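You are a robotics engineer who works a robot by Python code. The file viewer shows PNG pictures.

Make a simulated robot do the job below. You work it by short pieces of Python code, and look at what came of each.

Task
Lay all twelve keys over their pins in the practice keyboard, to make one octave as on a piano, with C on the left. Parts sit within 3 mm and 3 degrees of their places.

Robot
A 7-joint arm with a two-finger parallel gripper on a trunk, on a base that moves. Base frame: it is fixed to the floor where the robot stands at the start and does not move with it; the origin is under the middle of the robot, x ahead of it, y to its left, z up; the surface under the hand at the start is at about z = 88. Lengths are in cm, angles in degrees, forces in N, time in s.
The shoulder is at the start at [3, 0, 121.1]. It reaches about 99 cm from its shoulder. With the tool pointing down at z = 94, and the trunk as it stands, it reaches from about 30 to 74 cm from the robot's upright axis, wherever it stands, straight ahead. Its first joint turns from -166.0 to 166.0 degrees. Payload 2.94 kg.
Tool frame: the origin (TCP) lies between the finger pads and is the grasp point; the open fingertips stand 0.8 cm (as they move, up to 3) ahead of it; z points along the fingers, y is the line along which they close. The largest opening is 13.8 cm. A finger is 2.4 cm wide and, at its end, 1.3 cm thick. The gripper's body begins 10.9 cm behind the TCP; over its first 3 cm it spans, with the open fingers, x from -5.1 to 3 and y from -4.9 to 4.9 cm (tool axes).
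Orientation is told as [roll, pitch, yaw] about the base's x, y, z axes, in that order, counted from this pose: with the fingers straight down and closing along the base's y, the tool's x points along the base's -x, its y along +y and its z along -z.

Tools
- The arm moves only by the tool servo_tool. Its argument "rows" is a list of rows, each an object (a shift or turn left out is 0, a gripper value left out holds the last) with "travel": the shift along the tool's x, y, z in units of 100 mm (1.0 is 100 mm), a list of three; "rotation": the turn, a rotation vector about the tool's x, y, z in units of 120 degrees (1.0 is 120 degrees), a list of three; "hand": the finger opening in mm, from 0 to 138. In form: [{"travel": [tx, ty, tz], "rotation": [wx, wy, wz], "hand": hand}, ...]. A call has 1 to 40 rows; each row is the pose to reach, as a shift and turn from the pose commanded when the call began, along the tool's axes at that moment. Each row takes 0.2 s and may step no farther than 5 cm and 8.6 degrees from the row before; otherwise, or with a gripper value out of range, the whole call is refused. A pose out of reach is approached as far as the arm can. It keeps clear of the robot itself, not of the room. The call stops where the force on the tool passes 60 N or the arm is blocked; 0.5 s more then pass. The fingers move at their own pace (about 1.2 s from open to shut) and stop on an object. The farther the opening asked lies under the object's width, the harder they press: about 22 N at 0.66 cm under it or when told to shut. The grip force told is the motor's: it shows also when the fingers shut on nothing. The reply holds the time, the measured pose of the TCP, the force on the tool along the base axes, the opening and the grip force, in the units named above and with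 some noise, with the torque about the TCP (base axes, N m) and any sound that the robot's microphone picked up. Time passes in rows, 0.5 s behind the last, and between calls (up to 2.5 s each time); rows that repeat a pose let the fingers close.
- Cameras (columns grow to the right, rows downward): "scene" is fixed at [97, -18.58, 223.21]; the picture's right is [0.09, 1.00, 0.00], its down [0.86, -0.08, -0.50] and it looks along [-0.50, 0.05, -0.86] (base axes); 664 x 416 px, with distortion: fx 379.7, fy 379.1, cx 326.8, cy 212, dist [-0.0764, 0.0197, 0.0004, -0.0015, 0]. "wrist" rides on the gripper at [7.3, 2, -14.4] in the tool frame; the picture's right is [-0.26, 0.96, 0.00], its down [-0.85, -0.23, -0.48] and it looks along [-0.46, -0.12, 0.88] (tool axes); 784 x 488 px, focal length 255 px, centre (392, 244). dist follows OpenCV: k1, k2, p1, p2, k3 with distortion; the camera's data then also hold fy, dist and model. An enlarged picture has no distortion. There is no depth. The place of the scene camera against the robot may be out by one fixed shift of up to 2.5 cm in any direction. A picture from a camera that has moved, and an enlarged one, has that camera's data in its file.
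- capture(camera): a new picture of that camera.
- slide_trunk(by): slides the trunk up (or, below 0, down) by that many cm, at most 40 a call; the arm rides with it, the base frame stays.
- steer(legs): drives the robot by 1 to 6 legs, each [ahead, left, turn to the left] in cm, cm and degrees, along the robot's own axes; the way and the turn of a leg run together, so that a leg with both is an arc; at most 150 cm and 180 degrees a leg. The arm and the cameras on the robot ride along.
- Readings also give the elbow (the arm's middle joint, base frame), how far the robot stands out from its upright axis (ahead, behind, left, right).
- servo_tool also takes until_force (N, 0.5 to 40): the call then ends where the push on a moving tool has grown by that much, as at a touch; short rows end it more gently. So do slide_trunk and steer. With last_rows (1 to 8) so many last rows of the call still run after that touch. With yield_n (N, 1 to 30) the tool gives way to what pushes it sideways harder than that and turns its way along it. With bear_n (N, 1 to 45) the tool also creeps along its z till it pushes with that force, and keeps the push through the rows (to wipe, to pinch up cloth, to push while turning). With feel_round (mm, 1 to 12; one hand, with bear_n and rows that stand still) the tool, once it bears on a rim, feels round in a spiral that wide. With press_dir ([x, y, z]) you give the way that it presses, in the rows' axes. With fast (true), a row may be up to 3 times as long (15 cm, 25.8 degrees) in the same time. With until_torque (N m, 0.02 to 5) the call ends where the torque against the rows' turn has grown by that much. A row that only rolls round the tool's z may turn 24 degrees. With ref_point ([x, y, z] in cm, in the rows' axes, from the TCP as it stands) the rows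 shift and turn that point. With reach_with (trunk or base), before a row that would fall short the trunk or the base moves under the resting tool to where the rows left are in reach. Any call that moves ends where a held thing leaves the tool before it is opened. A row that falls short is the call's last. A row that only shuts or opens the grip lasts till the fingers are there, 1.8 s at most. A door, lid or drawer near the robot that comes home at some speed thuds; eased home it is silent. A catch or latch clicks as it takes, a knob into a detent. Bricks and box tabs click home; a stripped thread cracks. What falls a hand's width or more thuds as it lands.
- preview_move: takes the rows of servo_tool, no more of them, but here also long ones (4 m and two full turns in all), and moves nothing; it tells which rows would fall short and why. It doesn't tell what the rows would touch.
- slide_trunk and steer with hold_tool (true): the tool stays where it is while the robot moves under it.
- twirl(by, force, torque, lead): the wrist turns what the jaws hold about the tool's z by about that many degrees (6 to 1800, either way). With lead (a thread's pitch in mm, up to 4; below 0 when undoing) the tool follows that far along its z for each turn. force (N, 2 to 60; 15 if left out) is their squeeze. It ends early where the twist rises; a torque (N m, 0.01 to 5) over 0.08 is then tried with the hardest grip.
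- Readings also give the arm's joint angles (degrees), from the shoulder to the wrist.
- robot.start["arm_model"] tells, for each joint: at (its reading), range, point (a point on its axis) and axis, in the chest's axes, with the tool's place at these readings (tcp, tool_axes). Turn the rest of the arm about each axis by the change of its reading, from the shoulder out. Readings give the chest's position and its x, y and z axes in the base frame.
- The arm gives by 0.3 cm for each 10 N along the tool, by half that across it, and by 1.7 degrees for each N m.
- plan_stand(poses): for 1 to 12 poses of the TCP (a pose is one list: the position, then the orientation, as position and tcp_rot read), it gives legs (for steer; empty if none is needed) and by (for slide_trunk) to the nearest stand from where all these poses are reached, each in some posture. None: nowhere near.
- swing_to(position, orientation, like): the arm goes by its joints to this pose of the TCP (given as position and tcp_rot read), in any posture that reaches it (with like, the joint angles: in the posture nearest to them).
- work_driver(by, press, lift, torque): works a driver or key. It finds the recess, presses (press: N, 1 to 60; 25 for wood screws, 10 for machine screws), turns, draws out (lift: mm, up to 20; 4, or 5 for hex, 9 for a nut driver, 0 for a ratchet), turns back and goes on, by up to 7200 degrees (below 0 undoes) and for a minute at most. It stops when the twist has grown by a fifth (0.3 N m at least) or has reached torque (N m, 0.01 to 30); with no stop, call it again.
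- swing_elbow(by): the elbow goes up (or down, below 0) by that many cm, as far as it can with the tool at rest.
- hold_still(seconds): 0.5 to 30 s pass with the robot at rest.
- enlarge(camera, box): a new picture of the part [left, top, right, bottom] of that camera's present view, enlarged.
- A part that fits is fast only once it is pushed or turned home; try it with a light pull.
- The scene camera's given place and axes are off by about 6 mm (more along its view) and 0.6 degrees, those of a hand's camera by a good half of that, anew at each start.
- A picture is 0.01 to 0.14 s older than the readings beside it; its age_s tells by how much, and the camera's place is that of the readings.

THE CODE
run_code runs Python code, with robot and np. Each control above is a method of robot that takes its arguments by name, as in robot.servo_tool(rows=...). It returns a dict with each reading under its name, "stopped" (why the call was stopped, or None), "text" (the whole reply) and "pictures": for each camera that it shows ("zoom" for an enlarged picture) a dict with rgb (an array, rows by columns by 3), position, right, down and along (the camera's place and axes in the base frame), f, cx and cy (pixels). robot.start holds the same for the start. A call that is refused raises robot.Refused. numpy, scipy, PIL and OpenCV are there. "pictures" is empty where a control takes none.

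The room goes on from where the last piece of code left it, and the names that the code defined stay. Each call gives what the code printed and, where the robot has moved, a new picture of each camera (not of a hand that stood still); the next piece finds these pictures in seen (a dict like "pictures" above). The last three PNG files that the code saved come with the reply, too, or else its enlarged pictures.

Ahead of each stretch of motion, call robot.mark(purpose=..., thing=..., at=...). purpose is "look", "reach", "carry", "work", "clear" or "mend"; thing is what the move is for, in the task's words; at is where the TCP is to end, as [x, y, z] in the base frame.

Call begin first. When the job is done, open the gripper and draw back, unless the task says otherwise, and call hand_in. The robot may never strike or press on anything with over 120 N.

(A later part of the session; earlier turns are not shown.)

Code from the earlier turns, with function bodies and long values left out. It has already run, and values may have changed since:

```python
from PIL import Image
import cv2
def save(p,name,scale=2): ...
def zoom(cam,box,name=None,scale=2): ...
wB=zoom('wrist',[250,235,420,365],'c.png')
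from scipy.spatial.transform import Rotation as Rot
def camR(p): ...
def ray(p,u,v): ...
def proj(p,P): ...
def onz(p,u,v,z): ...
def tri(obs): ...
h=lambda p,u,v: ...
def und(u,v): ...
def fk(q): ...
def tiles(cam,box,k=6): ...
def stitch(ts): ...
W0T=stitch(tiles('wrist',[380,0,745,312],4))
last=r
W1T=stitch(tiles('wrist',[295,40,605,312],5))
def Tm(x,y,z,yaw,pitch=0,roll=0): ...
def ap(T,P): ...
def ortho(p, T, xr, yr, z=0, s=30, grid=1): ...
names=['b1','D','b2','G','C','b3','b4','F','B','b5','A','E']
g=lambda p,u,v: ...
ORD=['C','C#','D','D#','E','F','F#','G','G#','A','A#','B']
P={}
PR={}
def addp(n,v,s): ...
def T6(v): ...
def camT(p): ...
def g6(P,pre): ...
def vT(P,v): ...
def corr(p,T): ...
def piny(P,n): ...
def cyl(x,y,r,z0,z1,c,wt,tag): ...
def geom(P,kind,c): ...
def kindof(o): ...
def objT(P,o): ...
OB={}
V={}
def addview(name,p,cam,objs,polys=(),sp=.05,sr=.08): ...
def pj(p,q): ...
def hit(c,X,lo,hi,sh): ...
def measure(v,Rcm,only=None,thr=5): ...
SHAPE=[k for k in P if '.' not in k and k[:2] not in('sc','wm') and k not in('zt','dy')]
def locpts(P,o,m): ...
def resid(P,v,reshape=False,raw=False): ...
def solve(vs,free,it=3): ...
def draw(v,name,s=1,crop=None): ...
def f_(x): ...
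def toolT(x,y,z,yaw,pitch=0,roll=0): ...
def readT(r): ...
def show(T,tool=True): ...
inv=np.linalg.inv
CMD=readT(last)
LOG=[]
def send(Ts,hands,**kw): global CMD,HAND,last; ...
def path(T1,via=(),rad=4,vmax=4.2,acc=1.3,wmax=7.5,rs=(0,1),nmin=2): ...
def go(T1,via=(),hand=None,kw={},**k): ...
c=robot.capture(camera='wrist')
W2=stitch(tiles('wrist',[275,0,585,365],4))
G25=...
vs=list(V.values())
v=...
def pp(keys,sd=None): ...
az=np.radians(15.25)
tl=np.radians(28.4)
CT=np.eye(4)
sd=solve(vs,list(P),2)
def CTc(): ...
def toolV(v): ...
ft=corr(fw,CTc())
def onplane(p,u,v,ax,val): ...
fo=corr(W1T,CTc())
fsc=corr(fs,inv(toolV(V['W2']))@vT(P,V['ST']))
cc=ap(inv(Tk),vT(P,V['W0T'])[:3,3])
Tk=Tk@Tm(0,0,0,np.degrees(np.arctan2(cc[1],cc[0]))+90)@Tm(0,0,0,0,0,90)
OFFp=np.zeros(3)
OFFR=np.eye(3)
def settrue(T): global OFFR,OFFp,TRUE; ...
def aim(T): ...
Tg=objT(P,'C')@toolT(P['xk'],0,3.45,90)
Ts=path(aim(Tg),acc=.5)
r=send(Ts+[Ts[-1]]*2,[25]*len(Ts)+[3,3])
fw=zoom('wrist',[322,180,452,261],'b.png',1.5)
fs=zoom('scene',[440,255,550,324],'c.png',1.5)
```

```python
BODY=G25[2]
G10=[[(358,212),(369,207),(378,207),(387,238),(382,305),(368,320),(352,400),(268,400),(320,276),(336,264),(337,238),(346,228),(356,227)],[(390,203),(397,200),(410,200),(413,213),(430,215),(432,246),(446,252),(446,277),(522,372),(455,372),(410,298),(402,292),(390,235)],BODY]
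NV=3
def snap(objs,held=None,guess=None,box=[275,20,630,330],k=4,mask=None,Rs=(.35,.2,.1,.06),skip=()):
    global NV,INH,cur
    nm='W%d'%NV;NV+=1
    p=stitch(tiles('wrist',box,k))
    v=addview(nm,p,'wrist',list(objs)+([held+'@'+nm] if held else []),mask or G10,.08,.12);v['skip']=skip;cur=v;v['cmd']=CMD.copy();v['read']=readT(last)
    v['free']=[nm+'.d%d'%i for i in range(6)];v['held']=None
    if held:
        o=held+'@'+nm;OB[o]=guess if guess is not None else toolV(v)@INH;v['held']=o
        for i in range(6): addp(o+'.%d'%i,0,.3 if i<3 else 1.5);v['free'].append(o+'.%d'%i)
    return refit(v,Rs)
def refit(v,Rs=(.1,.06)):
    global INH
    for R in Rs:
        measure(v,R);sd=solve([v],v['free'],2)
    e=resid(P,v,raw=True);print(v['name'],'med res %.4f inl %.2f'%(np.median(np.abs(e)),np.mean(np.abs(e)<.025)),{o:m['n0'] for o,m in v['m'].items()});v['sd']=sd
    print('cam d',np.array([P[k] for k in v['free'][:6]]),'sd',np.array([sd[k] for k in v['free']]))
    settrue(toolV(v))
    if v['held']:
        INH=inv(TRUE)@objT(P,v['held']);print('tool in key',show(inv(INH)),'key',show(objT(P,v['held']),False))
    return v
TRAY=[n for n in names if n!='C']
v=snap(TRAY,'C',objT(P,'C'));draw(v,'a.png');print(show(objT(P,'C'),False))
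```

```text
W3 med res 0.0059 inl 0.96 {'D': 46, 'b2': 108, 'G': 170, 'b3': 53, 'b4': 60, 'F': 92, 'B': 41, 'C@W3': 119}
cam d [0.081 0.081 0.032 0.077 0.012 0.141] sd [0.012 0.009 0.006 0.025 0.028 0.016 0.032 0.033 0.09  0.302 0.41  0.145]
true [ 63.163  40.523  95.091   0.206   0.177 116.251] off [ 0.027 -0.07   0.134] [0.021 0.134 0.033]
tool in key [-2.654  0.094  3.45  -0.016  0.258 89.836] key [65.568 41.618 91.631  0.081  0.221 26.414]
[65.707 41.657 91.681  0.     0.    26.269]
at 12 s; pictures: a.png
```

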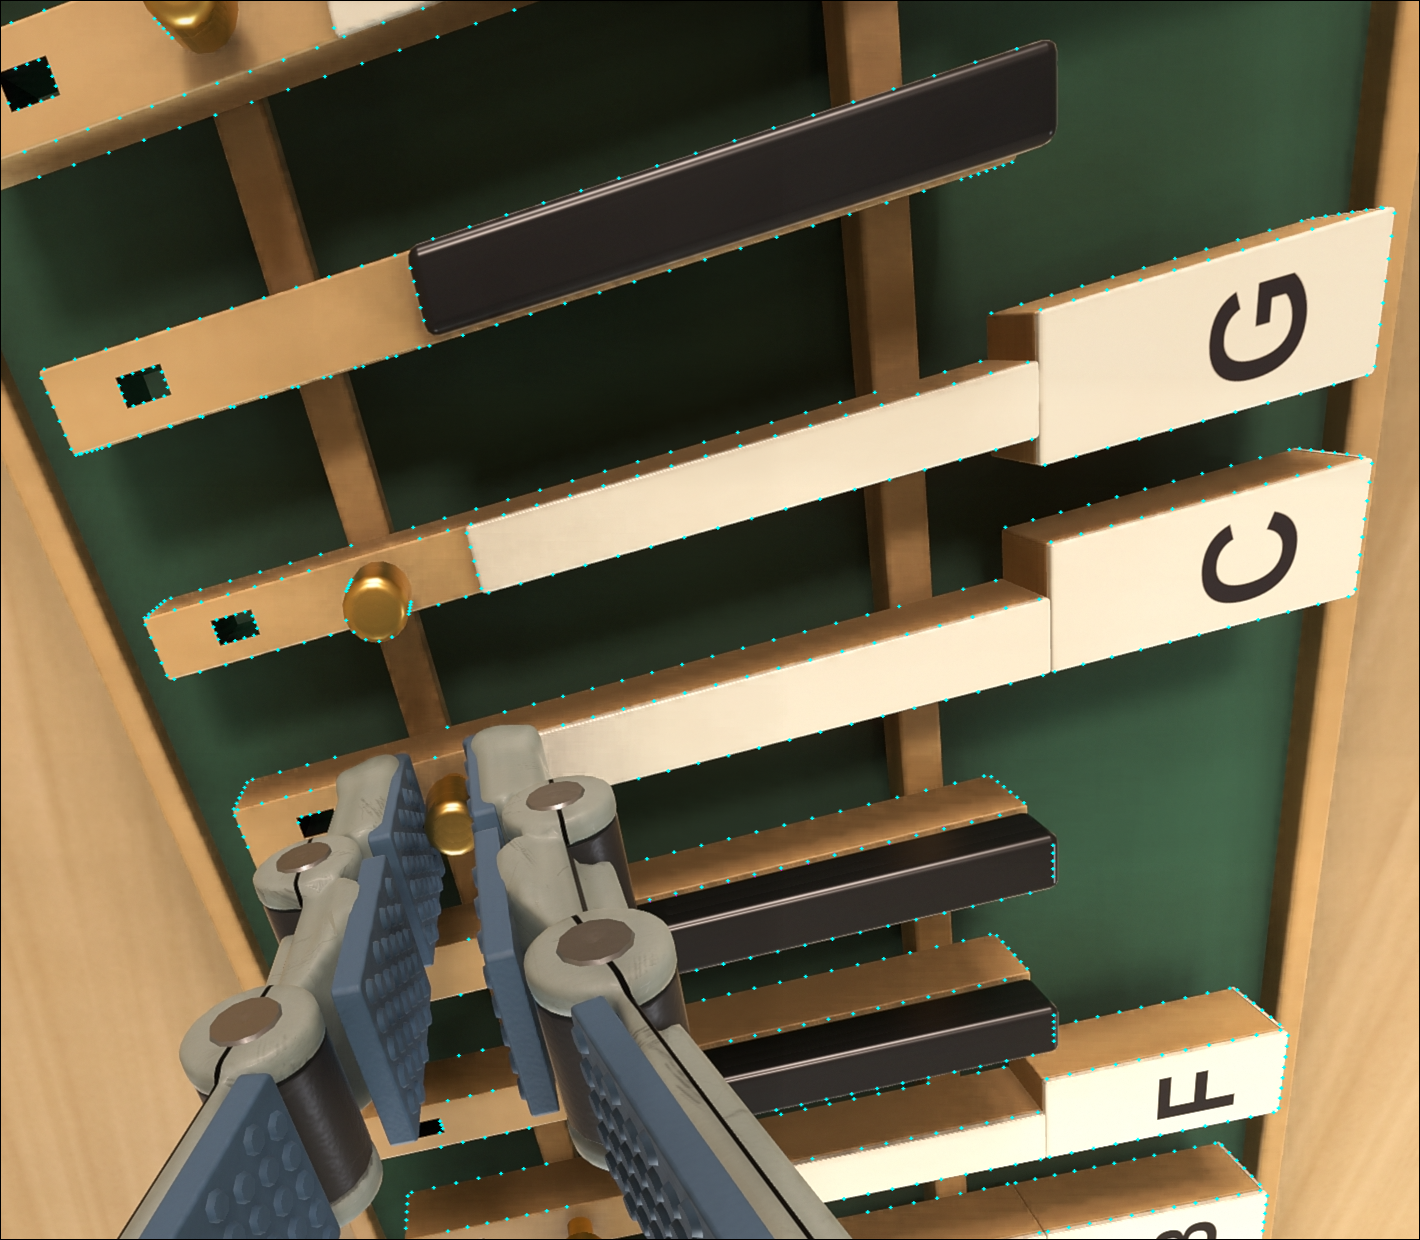

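```python
def seat(n,up=0): return objT(P,'K')@Tm(0,piny(P,n),P['H']+up,0)
Tg=seat('C',3.0)@inv(INH);A=aim(Tg);print(show(Tg))
robot.mark(purpose='carry',thing='C key',at=(seat('C')@inv(INH))[:3,3].tolist())
zc=CMD[2,3]+7
r=go(A,[[*CMD[:2,3],zc],[*A[:2,3],zc]],hand=0,rad=[(3.5,6),(6,3)],vmax=3.6,acc=1.1,rs=(.12,.9))
v=snap(['K'],'C',box=[275,0,650,300],Rs=(.5,.3,.15,.08));draw(v,'a.png')
fs=zoom('scene',[325,285,435,380],'c.png',2)
```

```text
[ 72.931   8.366  98.864  -0.016   0.258 101.84 ]
cmd [ 72.905   8.436  98.73   -0.143   0.306 101.806] | clock: 15.4 ; position: [72.73, 8.34, 98.91] ; tcp_rot: [-0.3, 0.5, 101.6] ; wrist_force: [0.0, 1.0, -1.1] ; wrist_torque: [0.01, -0.05, -0.01] ; width: 1.02 ; grip_force: 21.9 ; joint angles: [30.2, 54.5, 34.0, 72.0, -31.5, 62.2, -84.0] ; joints allow a turn about the tool's z of: [300.0, -100.0] ; robot x, y, heading: [8.34, 8.51, 10.6] ; chest position: [8.43, 8.54, 121.1] ; stops so far: 1
W4 med res 0.0096 inl 0.87 {'K': 309, 'C@W4': 120}
cam d [ 0.208  0.094 -0.089  0.017  0.124  0.105] sd [0.026 0.029 0.017 0.082 0.054 0.04  0.032 0.033 0.09  0.301 0.408 0.145]
true [ 72.532   8.206  98.932  -0.183   0.441 101.532] off [-0.373 -0.23   0.202] [-0.124 -0.066 -0.273]
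tool in key [-2.65   0.099  3.447  0.062  0.291 89.831] key [75.163  8.64  95.497 -0.15  -0.244 11.704]
at 15 s; pictures: scene, wrist, a.png, c.png
```

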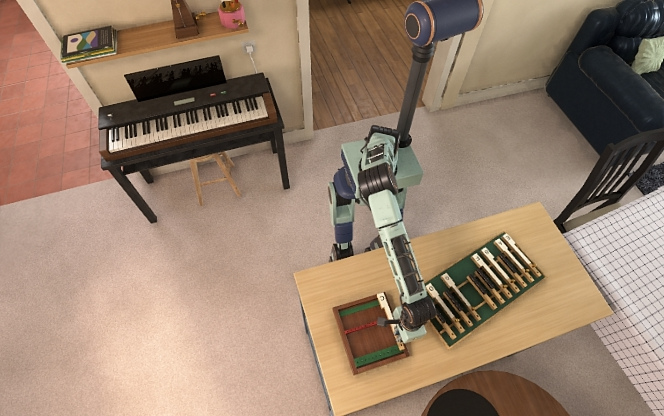

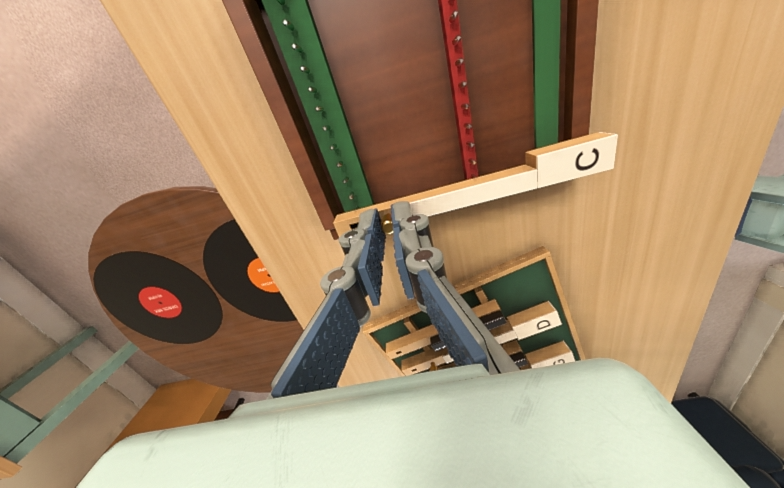

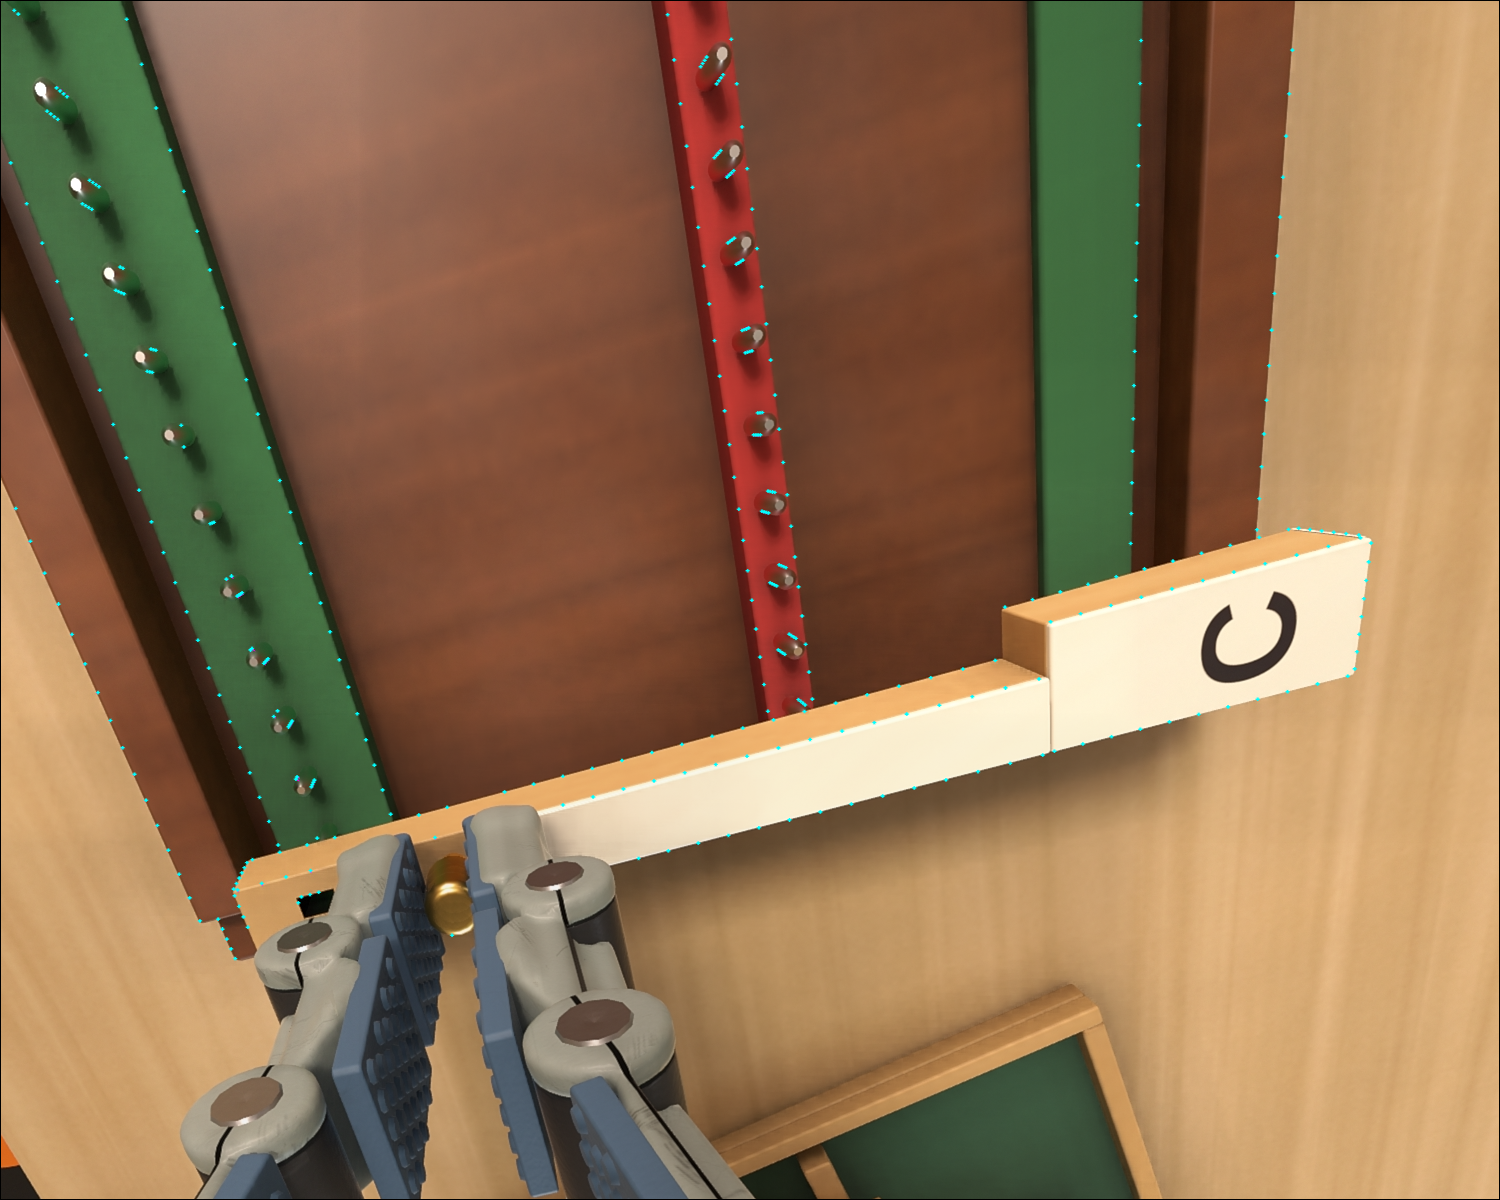

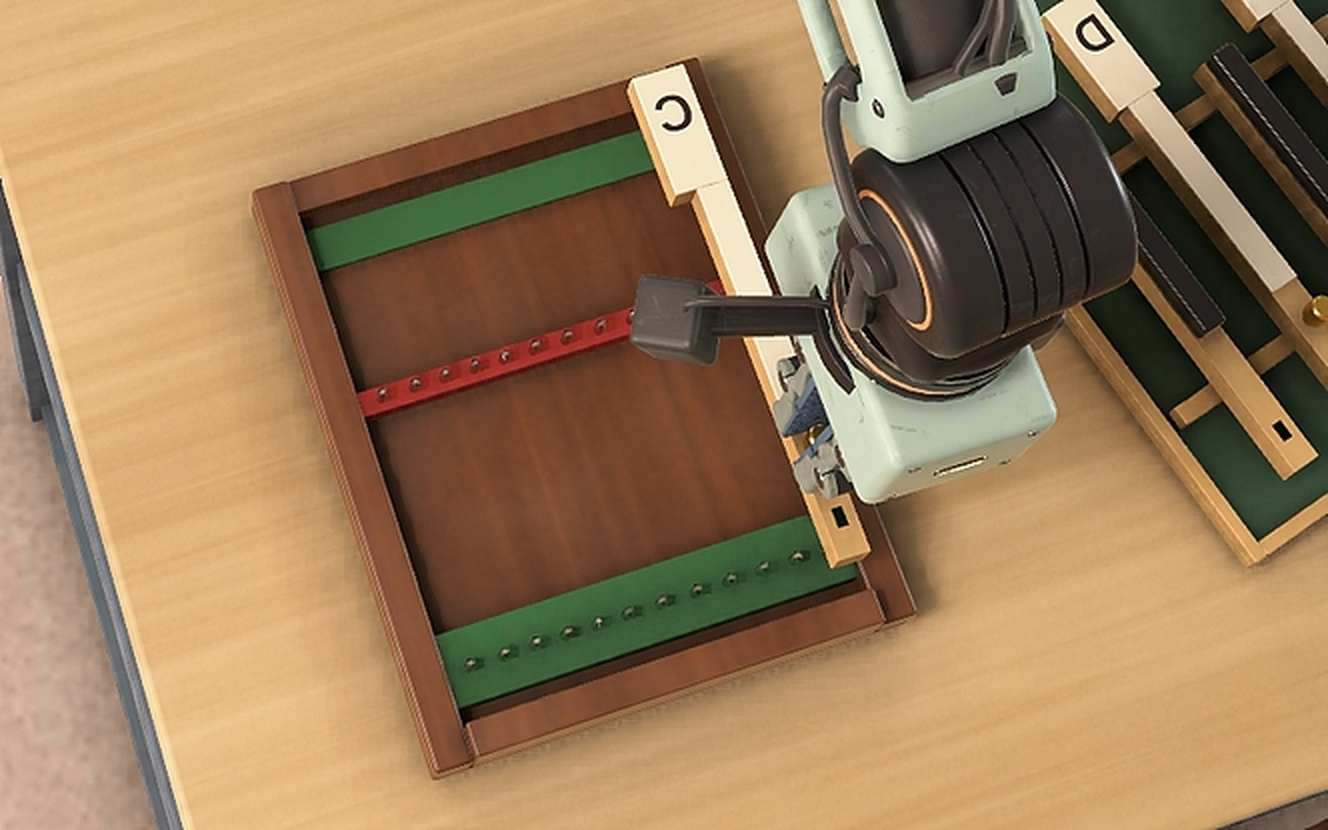

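```python
geom0=geom
addp('zp',1.2,.2);addp('rt',.07,.03);addp('f1',-16.45,.3);addp('xsl',-18.95,.3);SHAPE+=['zp','rt']
def geom(P,kind,c):
    E,B=geom0(P,kind,c)
    if kind=='K':
        near=np.linalg.norm(c-[-5,0,0])<35
        E.append(((P['xsl'],-P['yi'],P['zs']),(P['xsl'],P['yi'],P['zs']),.5*(c[0]>P['xsl']),'sin'))
        if near:
            for n in ORD:
                for x in (0,P['xp']):
                    for a in np.arange(6)*np.pi/3+np.pi/2:
                        q=np.array([x+P['rt']*np.cos(a),piny(P,n)+P['rt']*np.sin(a)]);t=.02*np.array([-np.sin(a),np.cos(a)])
                        E.append(((*(q-t),P['zp']),(*(q+t),P['zp']),1.,'tip'))
    return E,B
v=V['W4'];pc=corr(v['p'],inv(objT(P,'K'))@vT(P,v))
for uv in [(40,89),(76,185),(109,273),(140,357),(169,435),(199,514),(227,591),(253,661),(278,726),(301,790)]: print(onplane(pc,*uv,2,1.2),end=' ')
print()
for uv in [(722,54),(734,152),(746,243),(758,336),(769,424),(779,504),(789,580),(798,651)]: print(onplane(pc,*uv,2,1.2),end=' ')
print([round(piny(P,n),3) for n in ORD])
def addscene(v,objs,polys=(),box=[325,285,415,380]):
    p=stitch(tiles('scene',box));s=addview('S'+v['name'],p,'scene',list(objs)+([v['held']] if v['held'] else []))
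    T=toolV(v);pc=corr(p,vT(P,s));m=np.zeros_like(s['mask'])
    def hull(X): cv2.fillConvexPoly(m,cv2.convexHull(proj(pc,X).astype(np.int32)),1)
    def bx(lo,hi): return np.array([[x,y,z] for x in (lo[0],hi[0]) for y in (lo[1],hi[1]) for z in (lo[2],hi[2])],float)
    for lo,hi in [((-3.1,-5,-17.5),(3.1,5,-10.8)),((-5.2,-2,-16),(-3,2,-10.8)),((-1.25,-1.9,-1),(1.25,1.9,3)),((-1.45,-2.7,-1.8),(1.45,2.7,.2)),((-1.45,-3.6,-11),(1.45,3.6,-3.5)),((5.9,.2,-17.5),(9.9,4.1,-13.8)),((2,0,-18),(7,2.7,-16))]: hull(ap(T,bx(lo,hi)))
    sp=np.array([[np.cos(a)*np.cos(b),np.sin(a)*np.cos(b),np.sin(b)] for a in np.arange(0,6.28,.4) for b in (-.6,0,.6)])
    wr=ap(T,[0,0,-27.2]);hull(np.vstack([ap(T,[0,0,-19])+4.5*sp,wr+5.4*sp]));hull(np.vstack([wr+4*sp,np.array(last['elbow'])+7*sp]))
    s['mask']|=m;v['scene']=s;return s
s=addscene(v,['K'])
vs=list(V.values())
for R in (.12,.07,.05):
    for w_ in vs: measure(w_,R)
    sd=solve(vs,list(P),2);print(R,np.array([np.median(np.abs(resid(P,w_,raw=True))) for w_ in vs]))
pp([k for k in P if k in SHAPE or k[:2] in('K.','wm','sc','zt','W4') or '@' in k],sd)
def rel(v,n):
    T=inv(seat(n))@objT(P,v['held']);H=P['H']
    print('key in seat',show(T,False),'rear hole',ap(T,[0,0,-H])+[0,0,H],'bal hole',ap(T,[P['xp'],0,-H])-[P['xp'],0,-H],'front',ap(T,[P['xf'],0,-H])-[P['xf'],0,-H]);return T
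rel(v,'C');settrue(toolV(v));INH=inv(TRUE)@objT(P,v['held']);print(show(inv(INH)))
draw(v,'a.png');draw(s,'b.png',2)
```

```text
[-0.001 -6.103  1.2  ] [-0.007 -4.805  1.2  ] [-0.012 -3.532  1.2  ] [-0.009 -2.237  1.2  ] [-0.01  -0.954  1.2  ] [-0.023  0.434  1.2  ] [-0.012  1.872  1.2  ] [-0.013  3.268  1.2  ] [-0.031  4.65   1.2  ] [-0.016  6.085  1.2  ] 
[-10.704  -3.529   1.2  ] [-10.698  -2.24    1.2  ] [-10.705  -0.954   1.2  ] [-10.709   0.454   1.2  ] [-10.706   1.882   1.2  ] [-10.704   3.271   1.2  ] [-10.711   4.683   1.2  ] [-10.711   6.086   1.2  ] [np.float64(7.488), np.float64(6.084), np.float64(4.68), np.float64(3.276), np.float64(1.872), np.float64(0.468), np.float64(-0.936), np.float64(-2.223), np.float64(-3.51), np.float64(-4.797), np.float64(-6.084), np.float64(-7.488)]
0.12 [0.008 0.008 0.008 0.005 0.006 0.009 0.005 0.005 0.006 0.008]
0.07 [0.008 0.006 0.008 0.005 0.006 0.009 0.005 0.005 0.005 0.007]
0.05 [0.008 0.006 0.008 0.005 0.006 0.009 0.005 0.004 0.005 0.007]
H=1.560(0.007) th=0.169(0.005) xb=1.486(0.004) xi=-4.304(0.009) xs=-13.474(0.027) xf=-18.535(0.036) w=1.351(0.004) wn=1.128(0.005) wh=2.258(0.005) wb=1.256(0.004) pit=2.345(0.005) sa=0.365(0.002) sb=0.214(0.001) xk=-2.696(0.008) rk=0.516(0.004) zk=1.933(0.015) xbf=-13.278(0.027) xc=-4.519(0.013) wc=1.151(0.012) hc=1.157(0.013) xp=-10.687(0.022) rp=0.192(0.003) g0=-1.484(0.008) g1=1.290(0.009) rw=0.492(0.003) zr=-0.000(0.014) zf=-1.100(0.300) f0=-18.259(0.037) f1=-16.503(0.034) zff=-0.783(0.017) yi=8.403(0.020) yo=10.024(0.026) zc=0.299(0.022) x0=-20.264(0.043) x1=3.292(0.018) xw=2.018(0.014) zw=1.377(0.026) xsl=-18.904(0.042) zs=0.007(0.036) zt=91.620(0.184) K.x=77.326(0.104) K.y=1.511(0.097) K.z=90.786(0.185) K.a=12.215(0.137) sc0=0.083(0.174) wm0=0.161(0.060) sc1=0.902(0.172) wm1=0.195(0.099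) sc2=-0.547(0.307) wm2=0.106(0.169) sc3=0.330(0.041) wm3=0.069(0.057) sc4=0.114(0.076) wm4=0.332(0.082) sc5=-0.569(0.119) wm5=0.052(0.130) zi=0.066(0.008) wc0=1.038(0.027) zc0=-0.028(0.023) xcf=-13.191(0.028) C@W3.0=-0.047(0.061) C@W3.1=0.046(0.063) C@W3.2=-0.102(0.191) C@W3.3=0.031(0.301) C@W3.4=0.183(0.425) C@W3.5=0.346(0.200) W4.d0=0.051(0.065) W4.d1=0.032(0.060) W4.d2=-0.080(0.042) W4.d3=0.003(0.082) W4.d4=0.027(0.076) W4.d5=0.027(0.062) C@W4.0=-0.031(0.091) C@W4.1=0.068(0.084) C@W4.2=0.095(0.184) C@W4.3=0.065(0.281) C@W4.4=-0.118(0.142) C@W4.5=0.118(0.150) zp=1.271(0.023) rt=0.083(0.002)
key in seat [-0.402 -0.112  3.126 -0.146 -0.441 -0.364] rear hole [-0.39  -0.116  3.126] bal hole [-0.39  -0.048  3.043] front [-0.389  0.002  2.983]
true [ 72.714   8.146  98.898  -0.304   0.46  101.555] off [-0.191 -0.289  0.169] [-0.119 -0.189 -0.249]
[-2.675  0.042  3.447  0.138  0.317 89.707]
at 15 s; pictures: a.png, b.png
```

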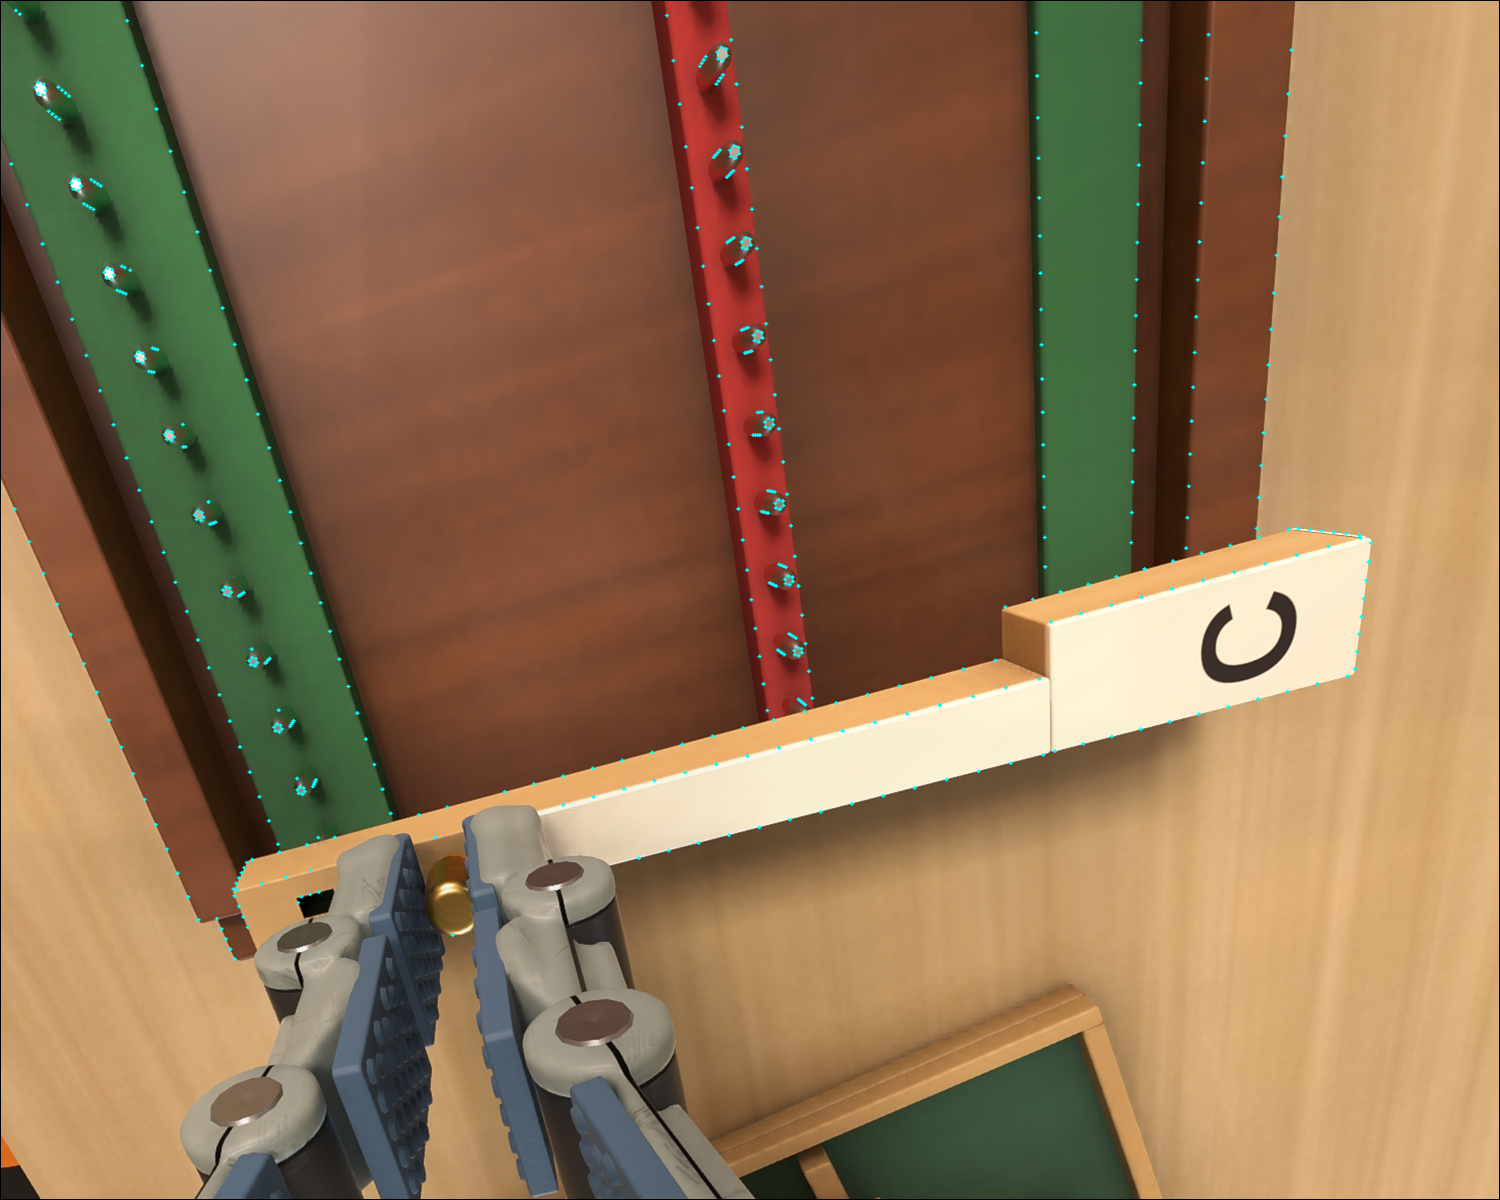

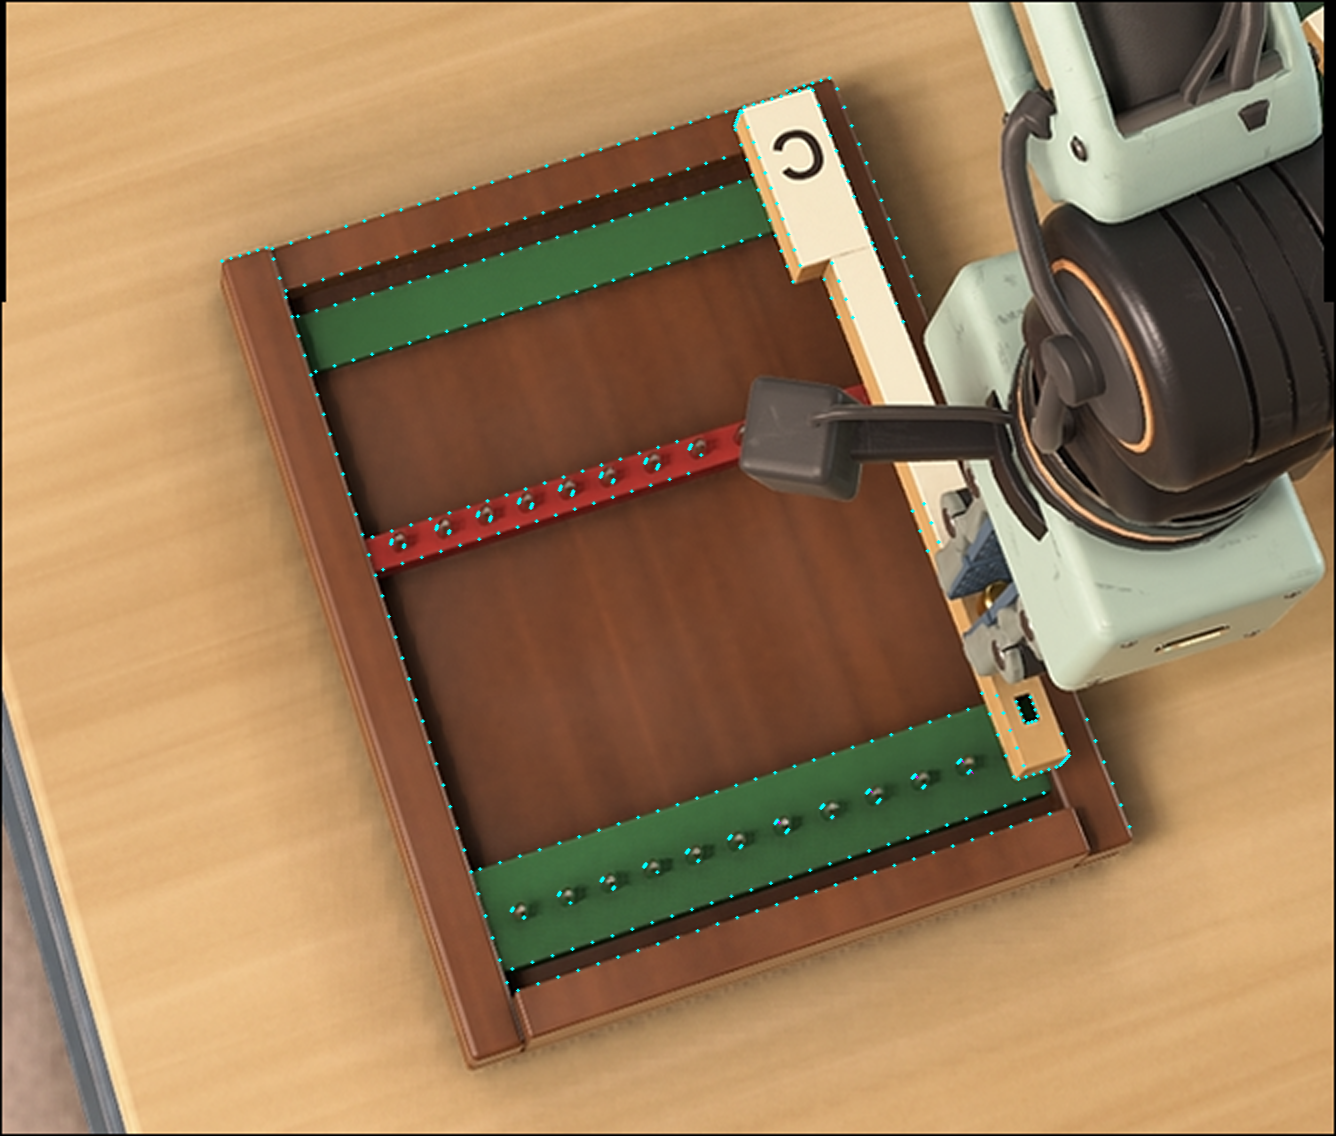

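```python
V['W2']['cmd']=LOG[0][0]
def offs(v):
    T=toolV(v);return np.r_[T[:3,3]-v['cmd'][:3,3],np.degrees(Rot.from_matrix(T[:3,:3]@v['cmd'][:3,:3].T).as_rotvec())]
for n in ('W2','W3','W4'): print(n,offs(V[n]))
print('initial',show(toolV(V['W1T'])))
def setoff(o):
    global OFFp,OFFR
    OFFp=np.array(o[:3]);OFFR=Rot.from_rotvec(np.radians(o[3:])).as_matrix()
def both(v,objs):
    global INH
    s=addscene(v,objs);s['skip']=v['skip']
    for R in (.1,.06):
        measure(v,R);measure(s,R);v['sd']=solve([v,s],v['free'],2)
    e=resid(P,s,raw=True);print('scene res %.4f'%np.median(np.abs(e)),np.array(list(v['sd'].values()))[6:])
    settrue(toolV(v))
    if v['held']: INH=inv(TRUE)@objT(P,v['held']);print('tool in key',show(inv(INH)))
setoff(.5*offs(V['W3'])+.5*offs(V['W4']))
r=go(aim(seat('C',1.7)@inv(INH)),acc=.3,nmin=4)
v=snap(['K'],'C',box=[275,0,630,250]);both(v,['K']);rel(v,'C');draw(v,'a.png')
```

```text
W2 [ 0.23  -0.155  0.141  0.29  -0.007  0.091]
W3 [ 0.102 -0.096  0.094  0.036  0.1    0.075]
W4 [-0.191 -0.289  0.169 -0.119 -0.189 -0.249]
initial [ 48.087  36.15  115.597   0.001  -0.043  10.631]
cmd [ 73.159   8.513  97.362   0.173   0.267 102.01 ] | clock: 16.9 ; position: [73.07, 8.33, 97.57] ; tcp_rot: [0.2, 0.4, 101.8] ; wrist_force: [0.4, 0.6, 0.6] ; wrist_torque: [-0.02, -0.05, 0.0] ; width: 1.02 ; grip_force: 22.7 ; joint angles: [29.5, 56.3, 33.5, 70.7, -31.9, 62.1, -84.4] ; joints allow a turn about the tool's z of: [300.0, -100.0] ; robot x, y, heading: [8.34, 8.51, 10.6] ; chest position: [8.42, 8.54, 121.09] ; stops so far: 1
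W5 med res 0.0056 inl 0.95 {'K': 430, 'C@W5': 120}
cam d [ 0.24   0.009 -0.051 -0.053 -0.03   0.059] sd [0.017 0.022 0.013 0.065 0.037 0.028 0.032 0.032 0.09  0.294 0.407 0.143]
true [ 72.984   8.339  97.567   0.163   0.38  102.032] off [-0.175 -0.174  0.205] [-0.109 -0.033  0.022]
tool in key [-2.682  0.032  3.458  0.091  0.254 89.685] key [75.609  8.872 94.105 -0.126  0.073 12.347]
scene res 0.0058 [0.008 0.012 0.031 0.274 0.121 0.05 ]
true [ 72.983   8.338  97.566   0.159   0.384 102.036] off [-0.176 -0.175  0.204] [-0.112 -0.038  0.026]
tool in key [-2.667  0.045  3.438  0.203  0.32  89.727]
key in seat [-0.13   0.042  1.783 -0.064 -0.043  0.093] rear hole [-0.128  0.04   1.783] bal hole [-0.128  0.023  1.775] front [-0.128  0.01   1.769]
at 17 s; pictures: scene, wrist, a.png
```

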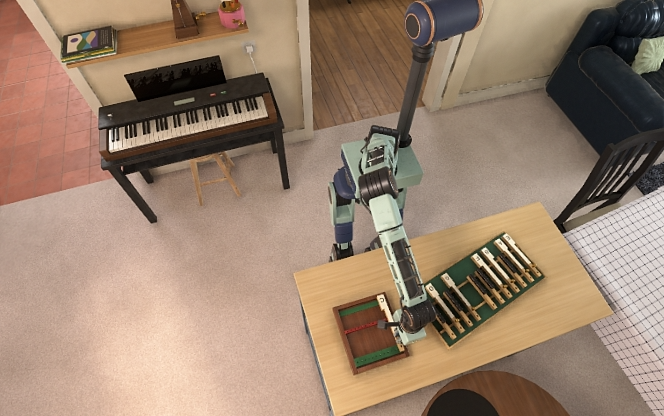

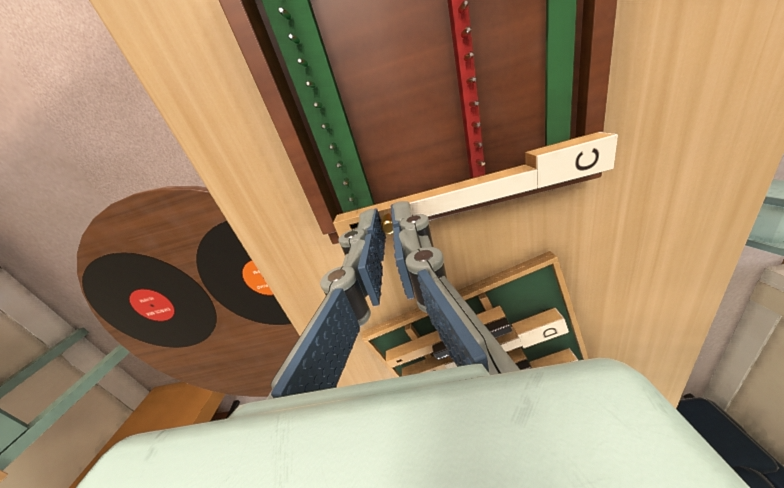

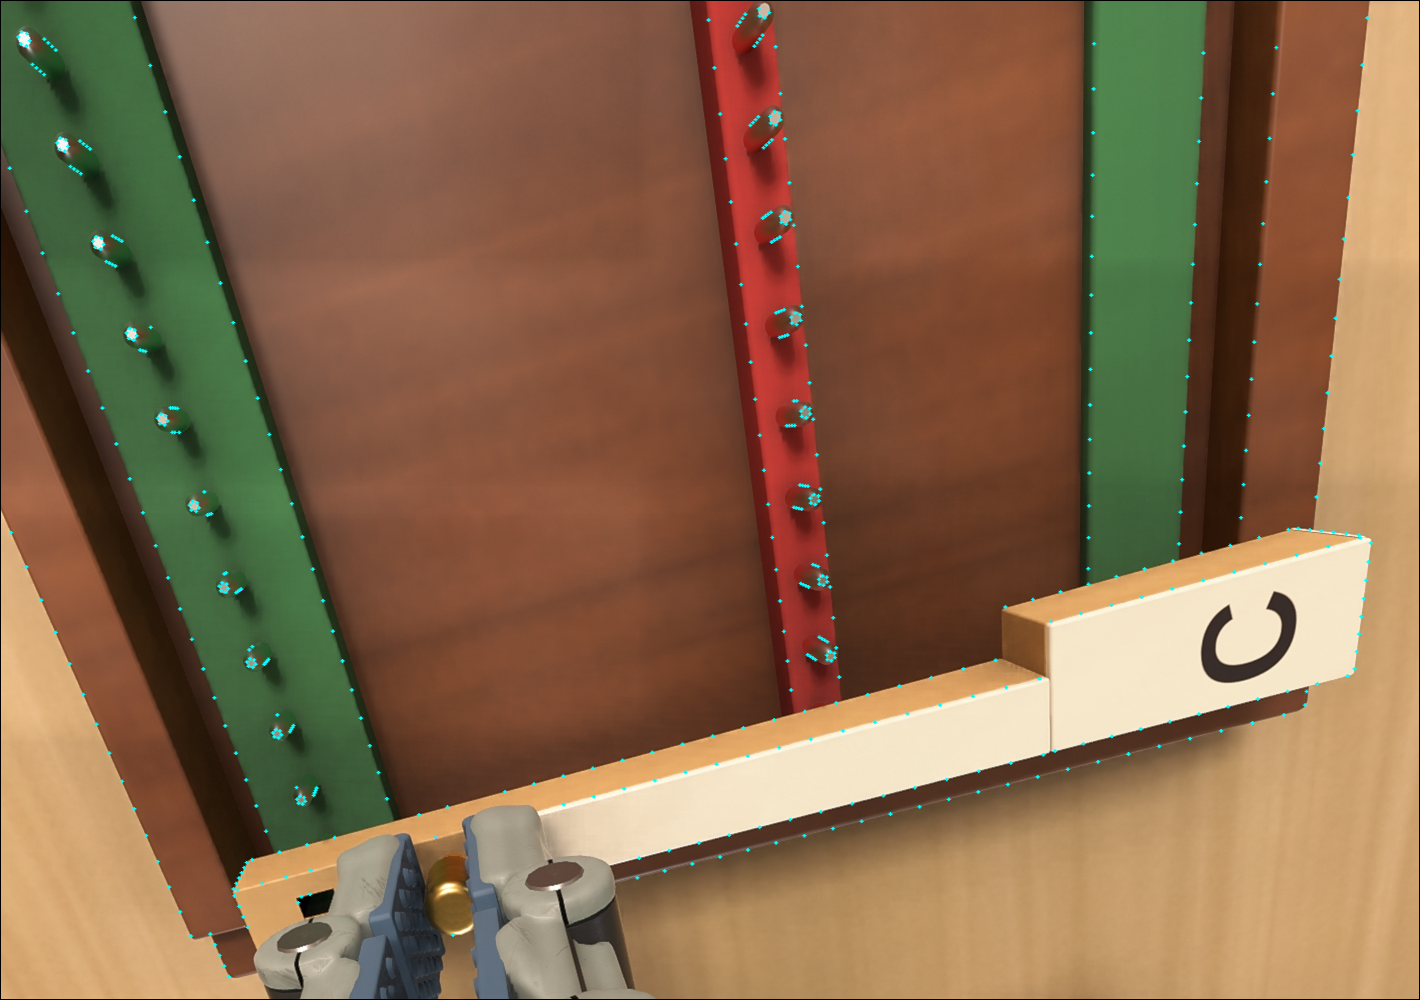

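```python
def insert(n,ups=(1.58,1.4,1.2,.95,.65,.35,.12,-.02),F=5):
    Ts=[aim(seat(n,u)@inv(INH)) for u in ups]
    return send(Ts,[None]*len(Ts),until_force=F)
r=insert('C')
v=snap(['K'],'C',box=[275,0,630,250]);both(v,['K']);rel(v,'C');draw(v,'a.png',.8);draw(v['scene'],'b.png',1.5)
```

```text
cmd [ 73.297   8.5    95.561   0.217   0.203 101.917] | clock: 18.6 ; position: [73.24, 8.29, 95.85] ; tcp_rot: [0.2, 0.5, 101.8] ; wrist_force: [-0.6, -1.3, 3.5] ; wrist_torque: [-0.07, 0.04, 0.02] ; width: 1.02 ; grip_force: 21.6 ; joint angles: [29.0, 57.9, 32.8, 70.4, -32.4, 60.7, -84.2] ; joints allow a turn about the tool's z of: [300.0, -100.0] ; robot x, y, heading: [8.35, 8.51, 10.6] ; chest position: [8.39, 8.53, 121.1] ; stops so far: 1
W6 med res 0.0059 inl 0.94 {'K': 392, 'C@W6': 116}
cam d [ 0.151 -0.034 -0.075 -0.007  0.051 -0.057] sd [0.015 0.02  0.012 0.066 0.036 0.029 0.032 0.033 0.091 0.303 0.411 0.144]
true [ 73.136   8.287  95.848   0.151   0.459 102.04 ] off [-0.161 -0.213  0.287] [-0.237 -0.117  0.124]
tool in key [-2.698  0.042  3.463 -0.081  0.471 89.807] key [75.768  8.815 92.374  0.012  0.232 12.231]
scene res 0.0056 [0.009 0.012 0.032 0.274 0.125 0.05 ]
true [ 73.136   8.287  95.849   0.146   0.454 102.043] off [-0.161 -0.214  0.288] [-0.231 -0.121  0.126]
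tool in key [-2.665  0.059  3.423  0.154  0.53  89.885]
key in seat [ 0.004 -0.053  0.08   0.077 -0.008 -0.058] rear hole [ 0.005 -0.051  0.08 ] bal hole [ 0.005 -0.041  0.078] front [ 0.005 -0.033  0.077]
at 19 s; pictures: scene, wrist, a.png, b.png
```

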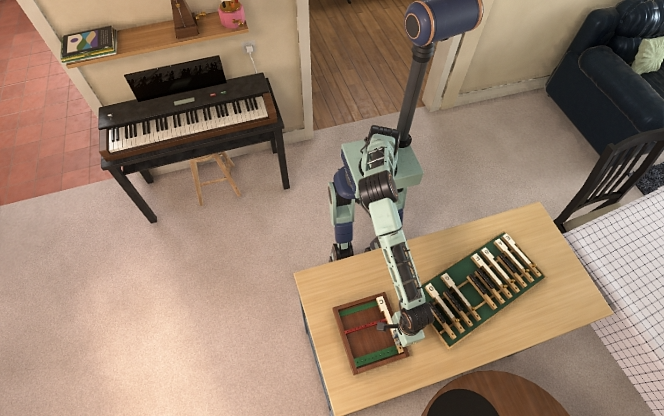

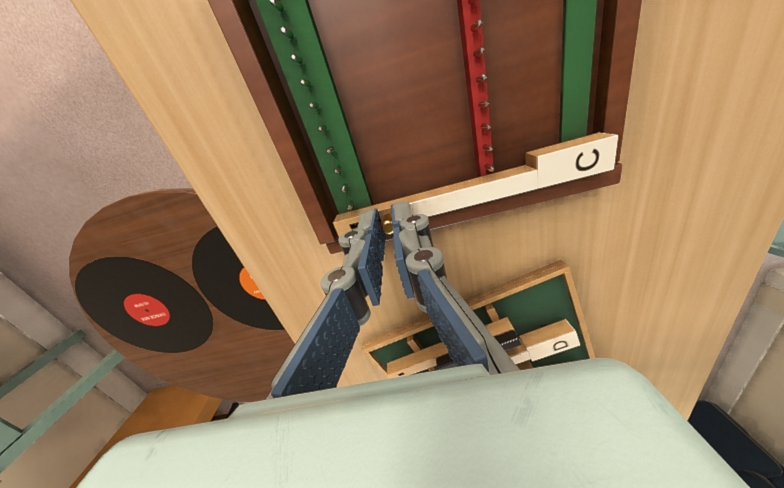

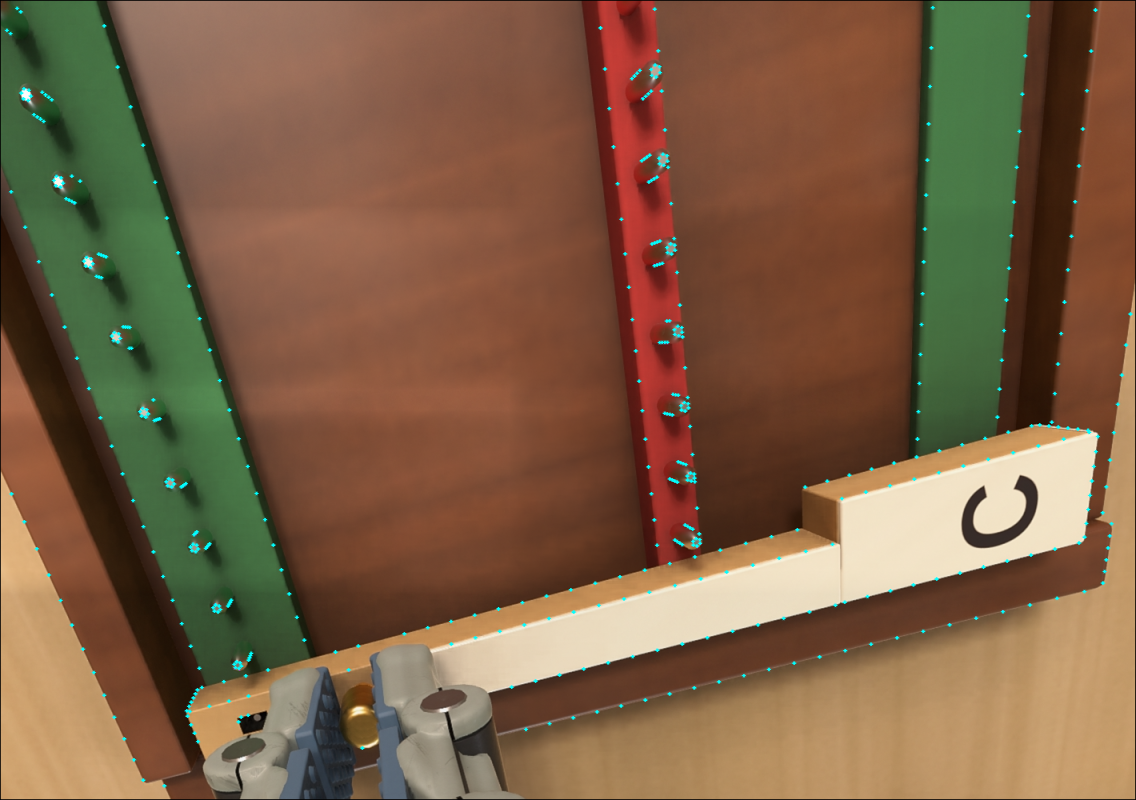

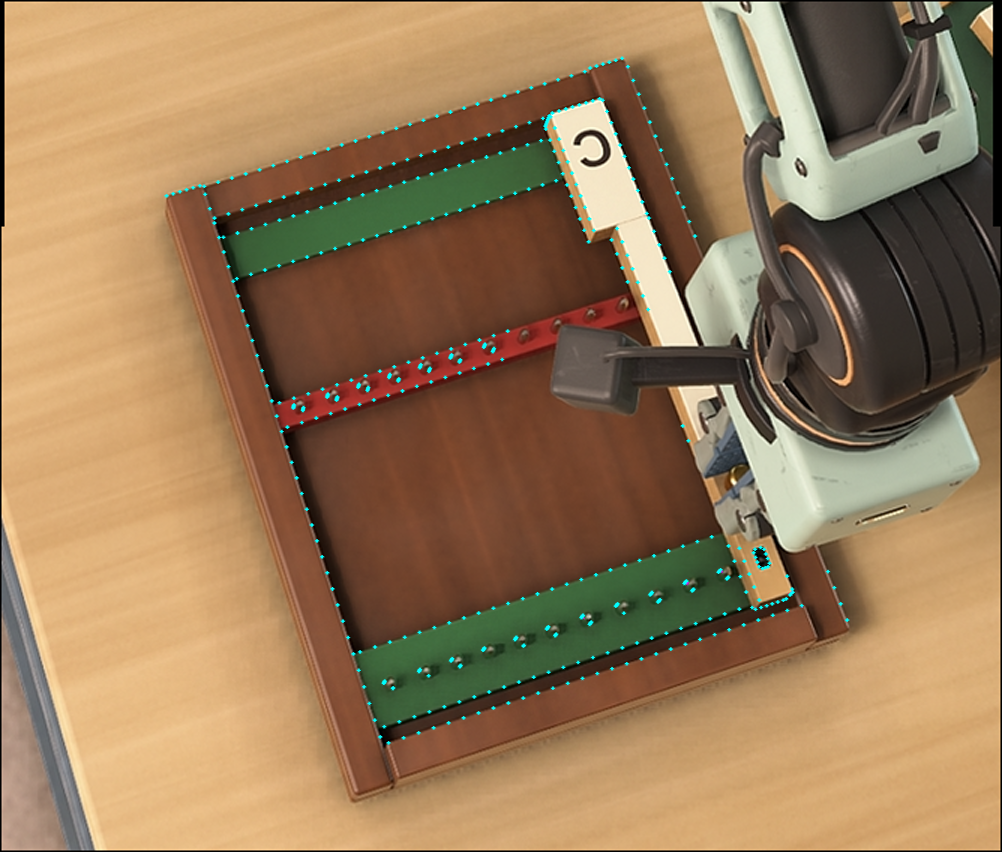

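```python
OT=offs(V['W3']);OK_=offs(V['W5']);PLACED=[]
def release(n,hand=25,up=2.6):
    T=CMD.copy();T[2,3]+=up
    robot.mark(purpose='clear',thing=n+' key',at=T[:3,3].tolist())
    Ts=[CMD.copy()]+path(T,acc=.6);r=send(Ts,[hand]*len(Ts));PLACED.append(cur['held']);return r
def reach(n,dy=0,z=3.45):
    Tg=objT(P,n)@toolT(P['xk'],dy,z,90);setoff(OT);A=aim(Tg)
    robot.mark(purpose='reach',thing=n+' key',at=Tg[:3,3].tolist())
    d=A[:2,3]-CMD[:2,3];d/=np.linalg.norm(d)
    A1=A.copy();A1[2,3]+=.9
    Ts=path(A1,[[*(CMD[:2,3]+6*d),100.5],[*A[:2,3],100.5]],rad=[(4,5),(6,2.5)],vmax=4,acc=1.2,rs=(.03,.88))
    for u in (.45,.15,0):
        T=A.copy();T[2,3]+=u;Ts.append(T)
    return Ts,Tg
def rowsof(Ts):
    return [dict(travel=((inv(CMD)@T)[:3,3]/10).tolist(),rotation=(np.degrees(Rot.from_matrix((inv(CMD)@T)[:3,:3]).as_rotvec())/120).tolist()) for T in Ts]
release('C')
Ts,Tg=reach('D');print(np.array([T[:3,3] for T in Ts]))
r=send(Ts,[25]*len(Ts))
v=snap(TRAY,mask=G25);print('tool in D',show(inv(objT(P,'D'))@TRUE));draw(v,'a.png',.7)
```

```text
cmd [ 73.297   8.5    98.161   0.217   0.203 101.917] | clock: 21.0 ; position: [73.23, 8.46, 98.2] ; tcp_rot: [0.2, 0.4, 101.9] ; wrist_force: [-0.2, 0.5, 0.0] ; wrist_torque: [0.01, 0.02, -0.03] ; width: 2.5 ; grip_force: 0.0 ; joint angles: [29.3, 55.9, 33.5, 70.2, -31.4, 62.8, -84.7] ; joints allow a turn about the tool's z of: [300.0, -100.0] ; robot x, y, heading: [8.34, 8.51, 10.6] ; chest position: [8.43, 8.54, 121.09] ; stops so far: 1
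[[ 73.18    9.028  98.372]
 [ 72.828  10.612  99.004]
 [ 72.228  13.317  99.861]
 [ 71.407  17.013 100.419]
 [ 70.577  20.751 100.5  ]
 [ 69.747  24.491 100.498]
 [ 68.925  28.194 100.055]
 [ 68.493  30.141  98.197]
 [ 68.49   30.153  96.456]
 [ 68.49   30.153  95.876]
 [ 68.49   30.153  95.426]
 [ 68.49   30.153  95.126]
 [ 68.49   30.153  94.976]]
cmd [ 68.49   30.153  94.976  -0.074   0.077 116.477] | clock: 23.9 ; position: [68.4, 30.22, 94.95] ; tcp_rot: [-0.2, 0.0, 116.1] ; wrist_force: [-0.4, -0.4, 0.0] ; wrist_torque: [-0.03, 0.05, -0.01] ; width: 2.5 ; grip_force: 0.0 ; joint angles: [10.5, 57.9, 35.5, 74.0, -35.1, 58.7, -75.3] ; joints allow a turn about the tool's z of: [300.0, -110.0] ; robot x, y, heading: [8.34, 8.51, 10.6] ; chest position: [8.42, 8.53, 121.14] ; stops so far: 1
W7 med res 0.0045 inl 0.94 {'b1': 108, 'D': 129, 'b2': 55, 'G': 129, 'b3': 11}
cam d [ 0.055  0.074 -0.007 -0.042  0.078  0.091] sd [0.016 0.014 0.008 0.038 0.04  0.016]
true [ 68.433  30.162  95.011  -0.129  -0.039 116.183] off [-0.057  0.009  0.035] [ 0.128  0.002 -0.293]
tool in D [-2.792  0.164  3.391 -0.129 -0.039 89.632]
at 24 s; pictures: scene, wrist, a.png
```

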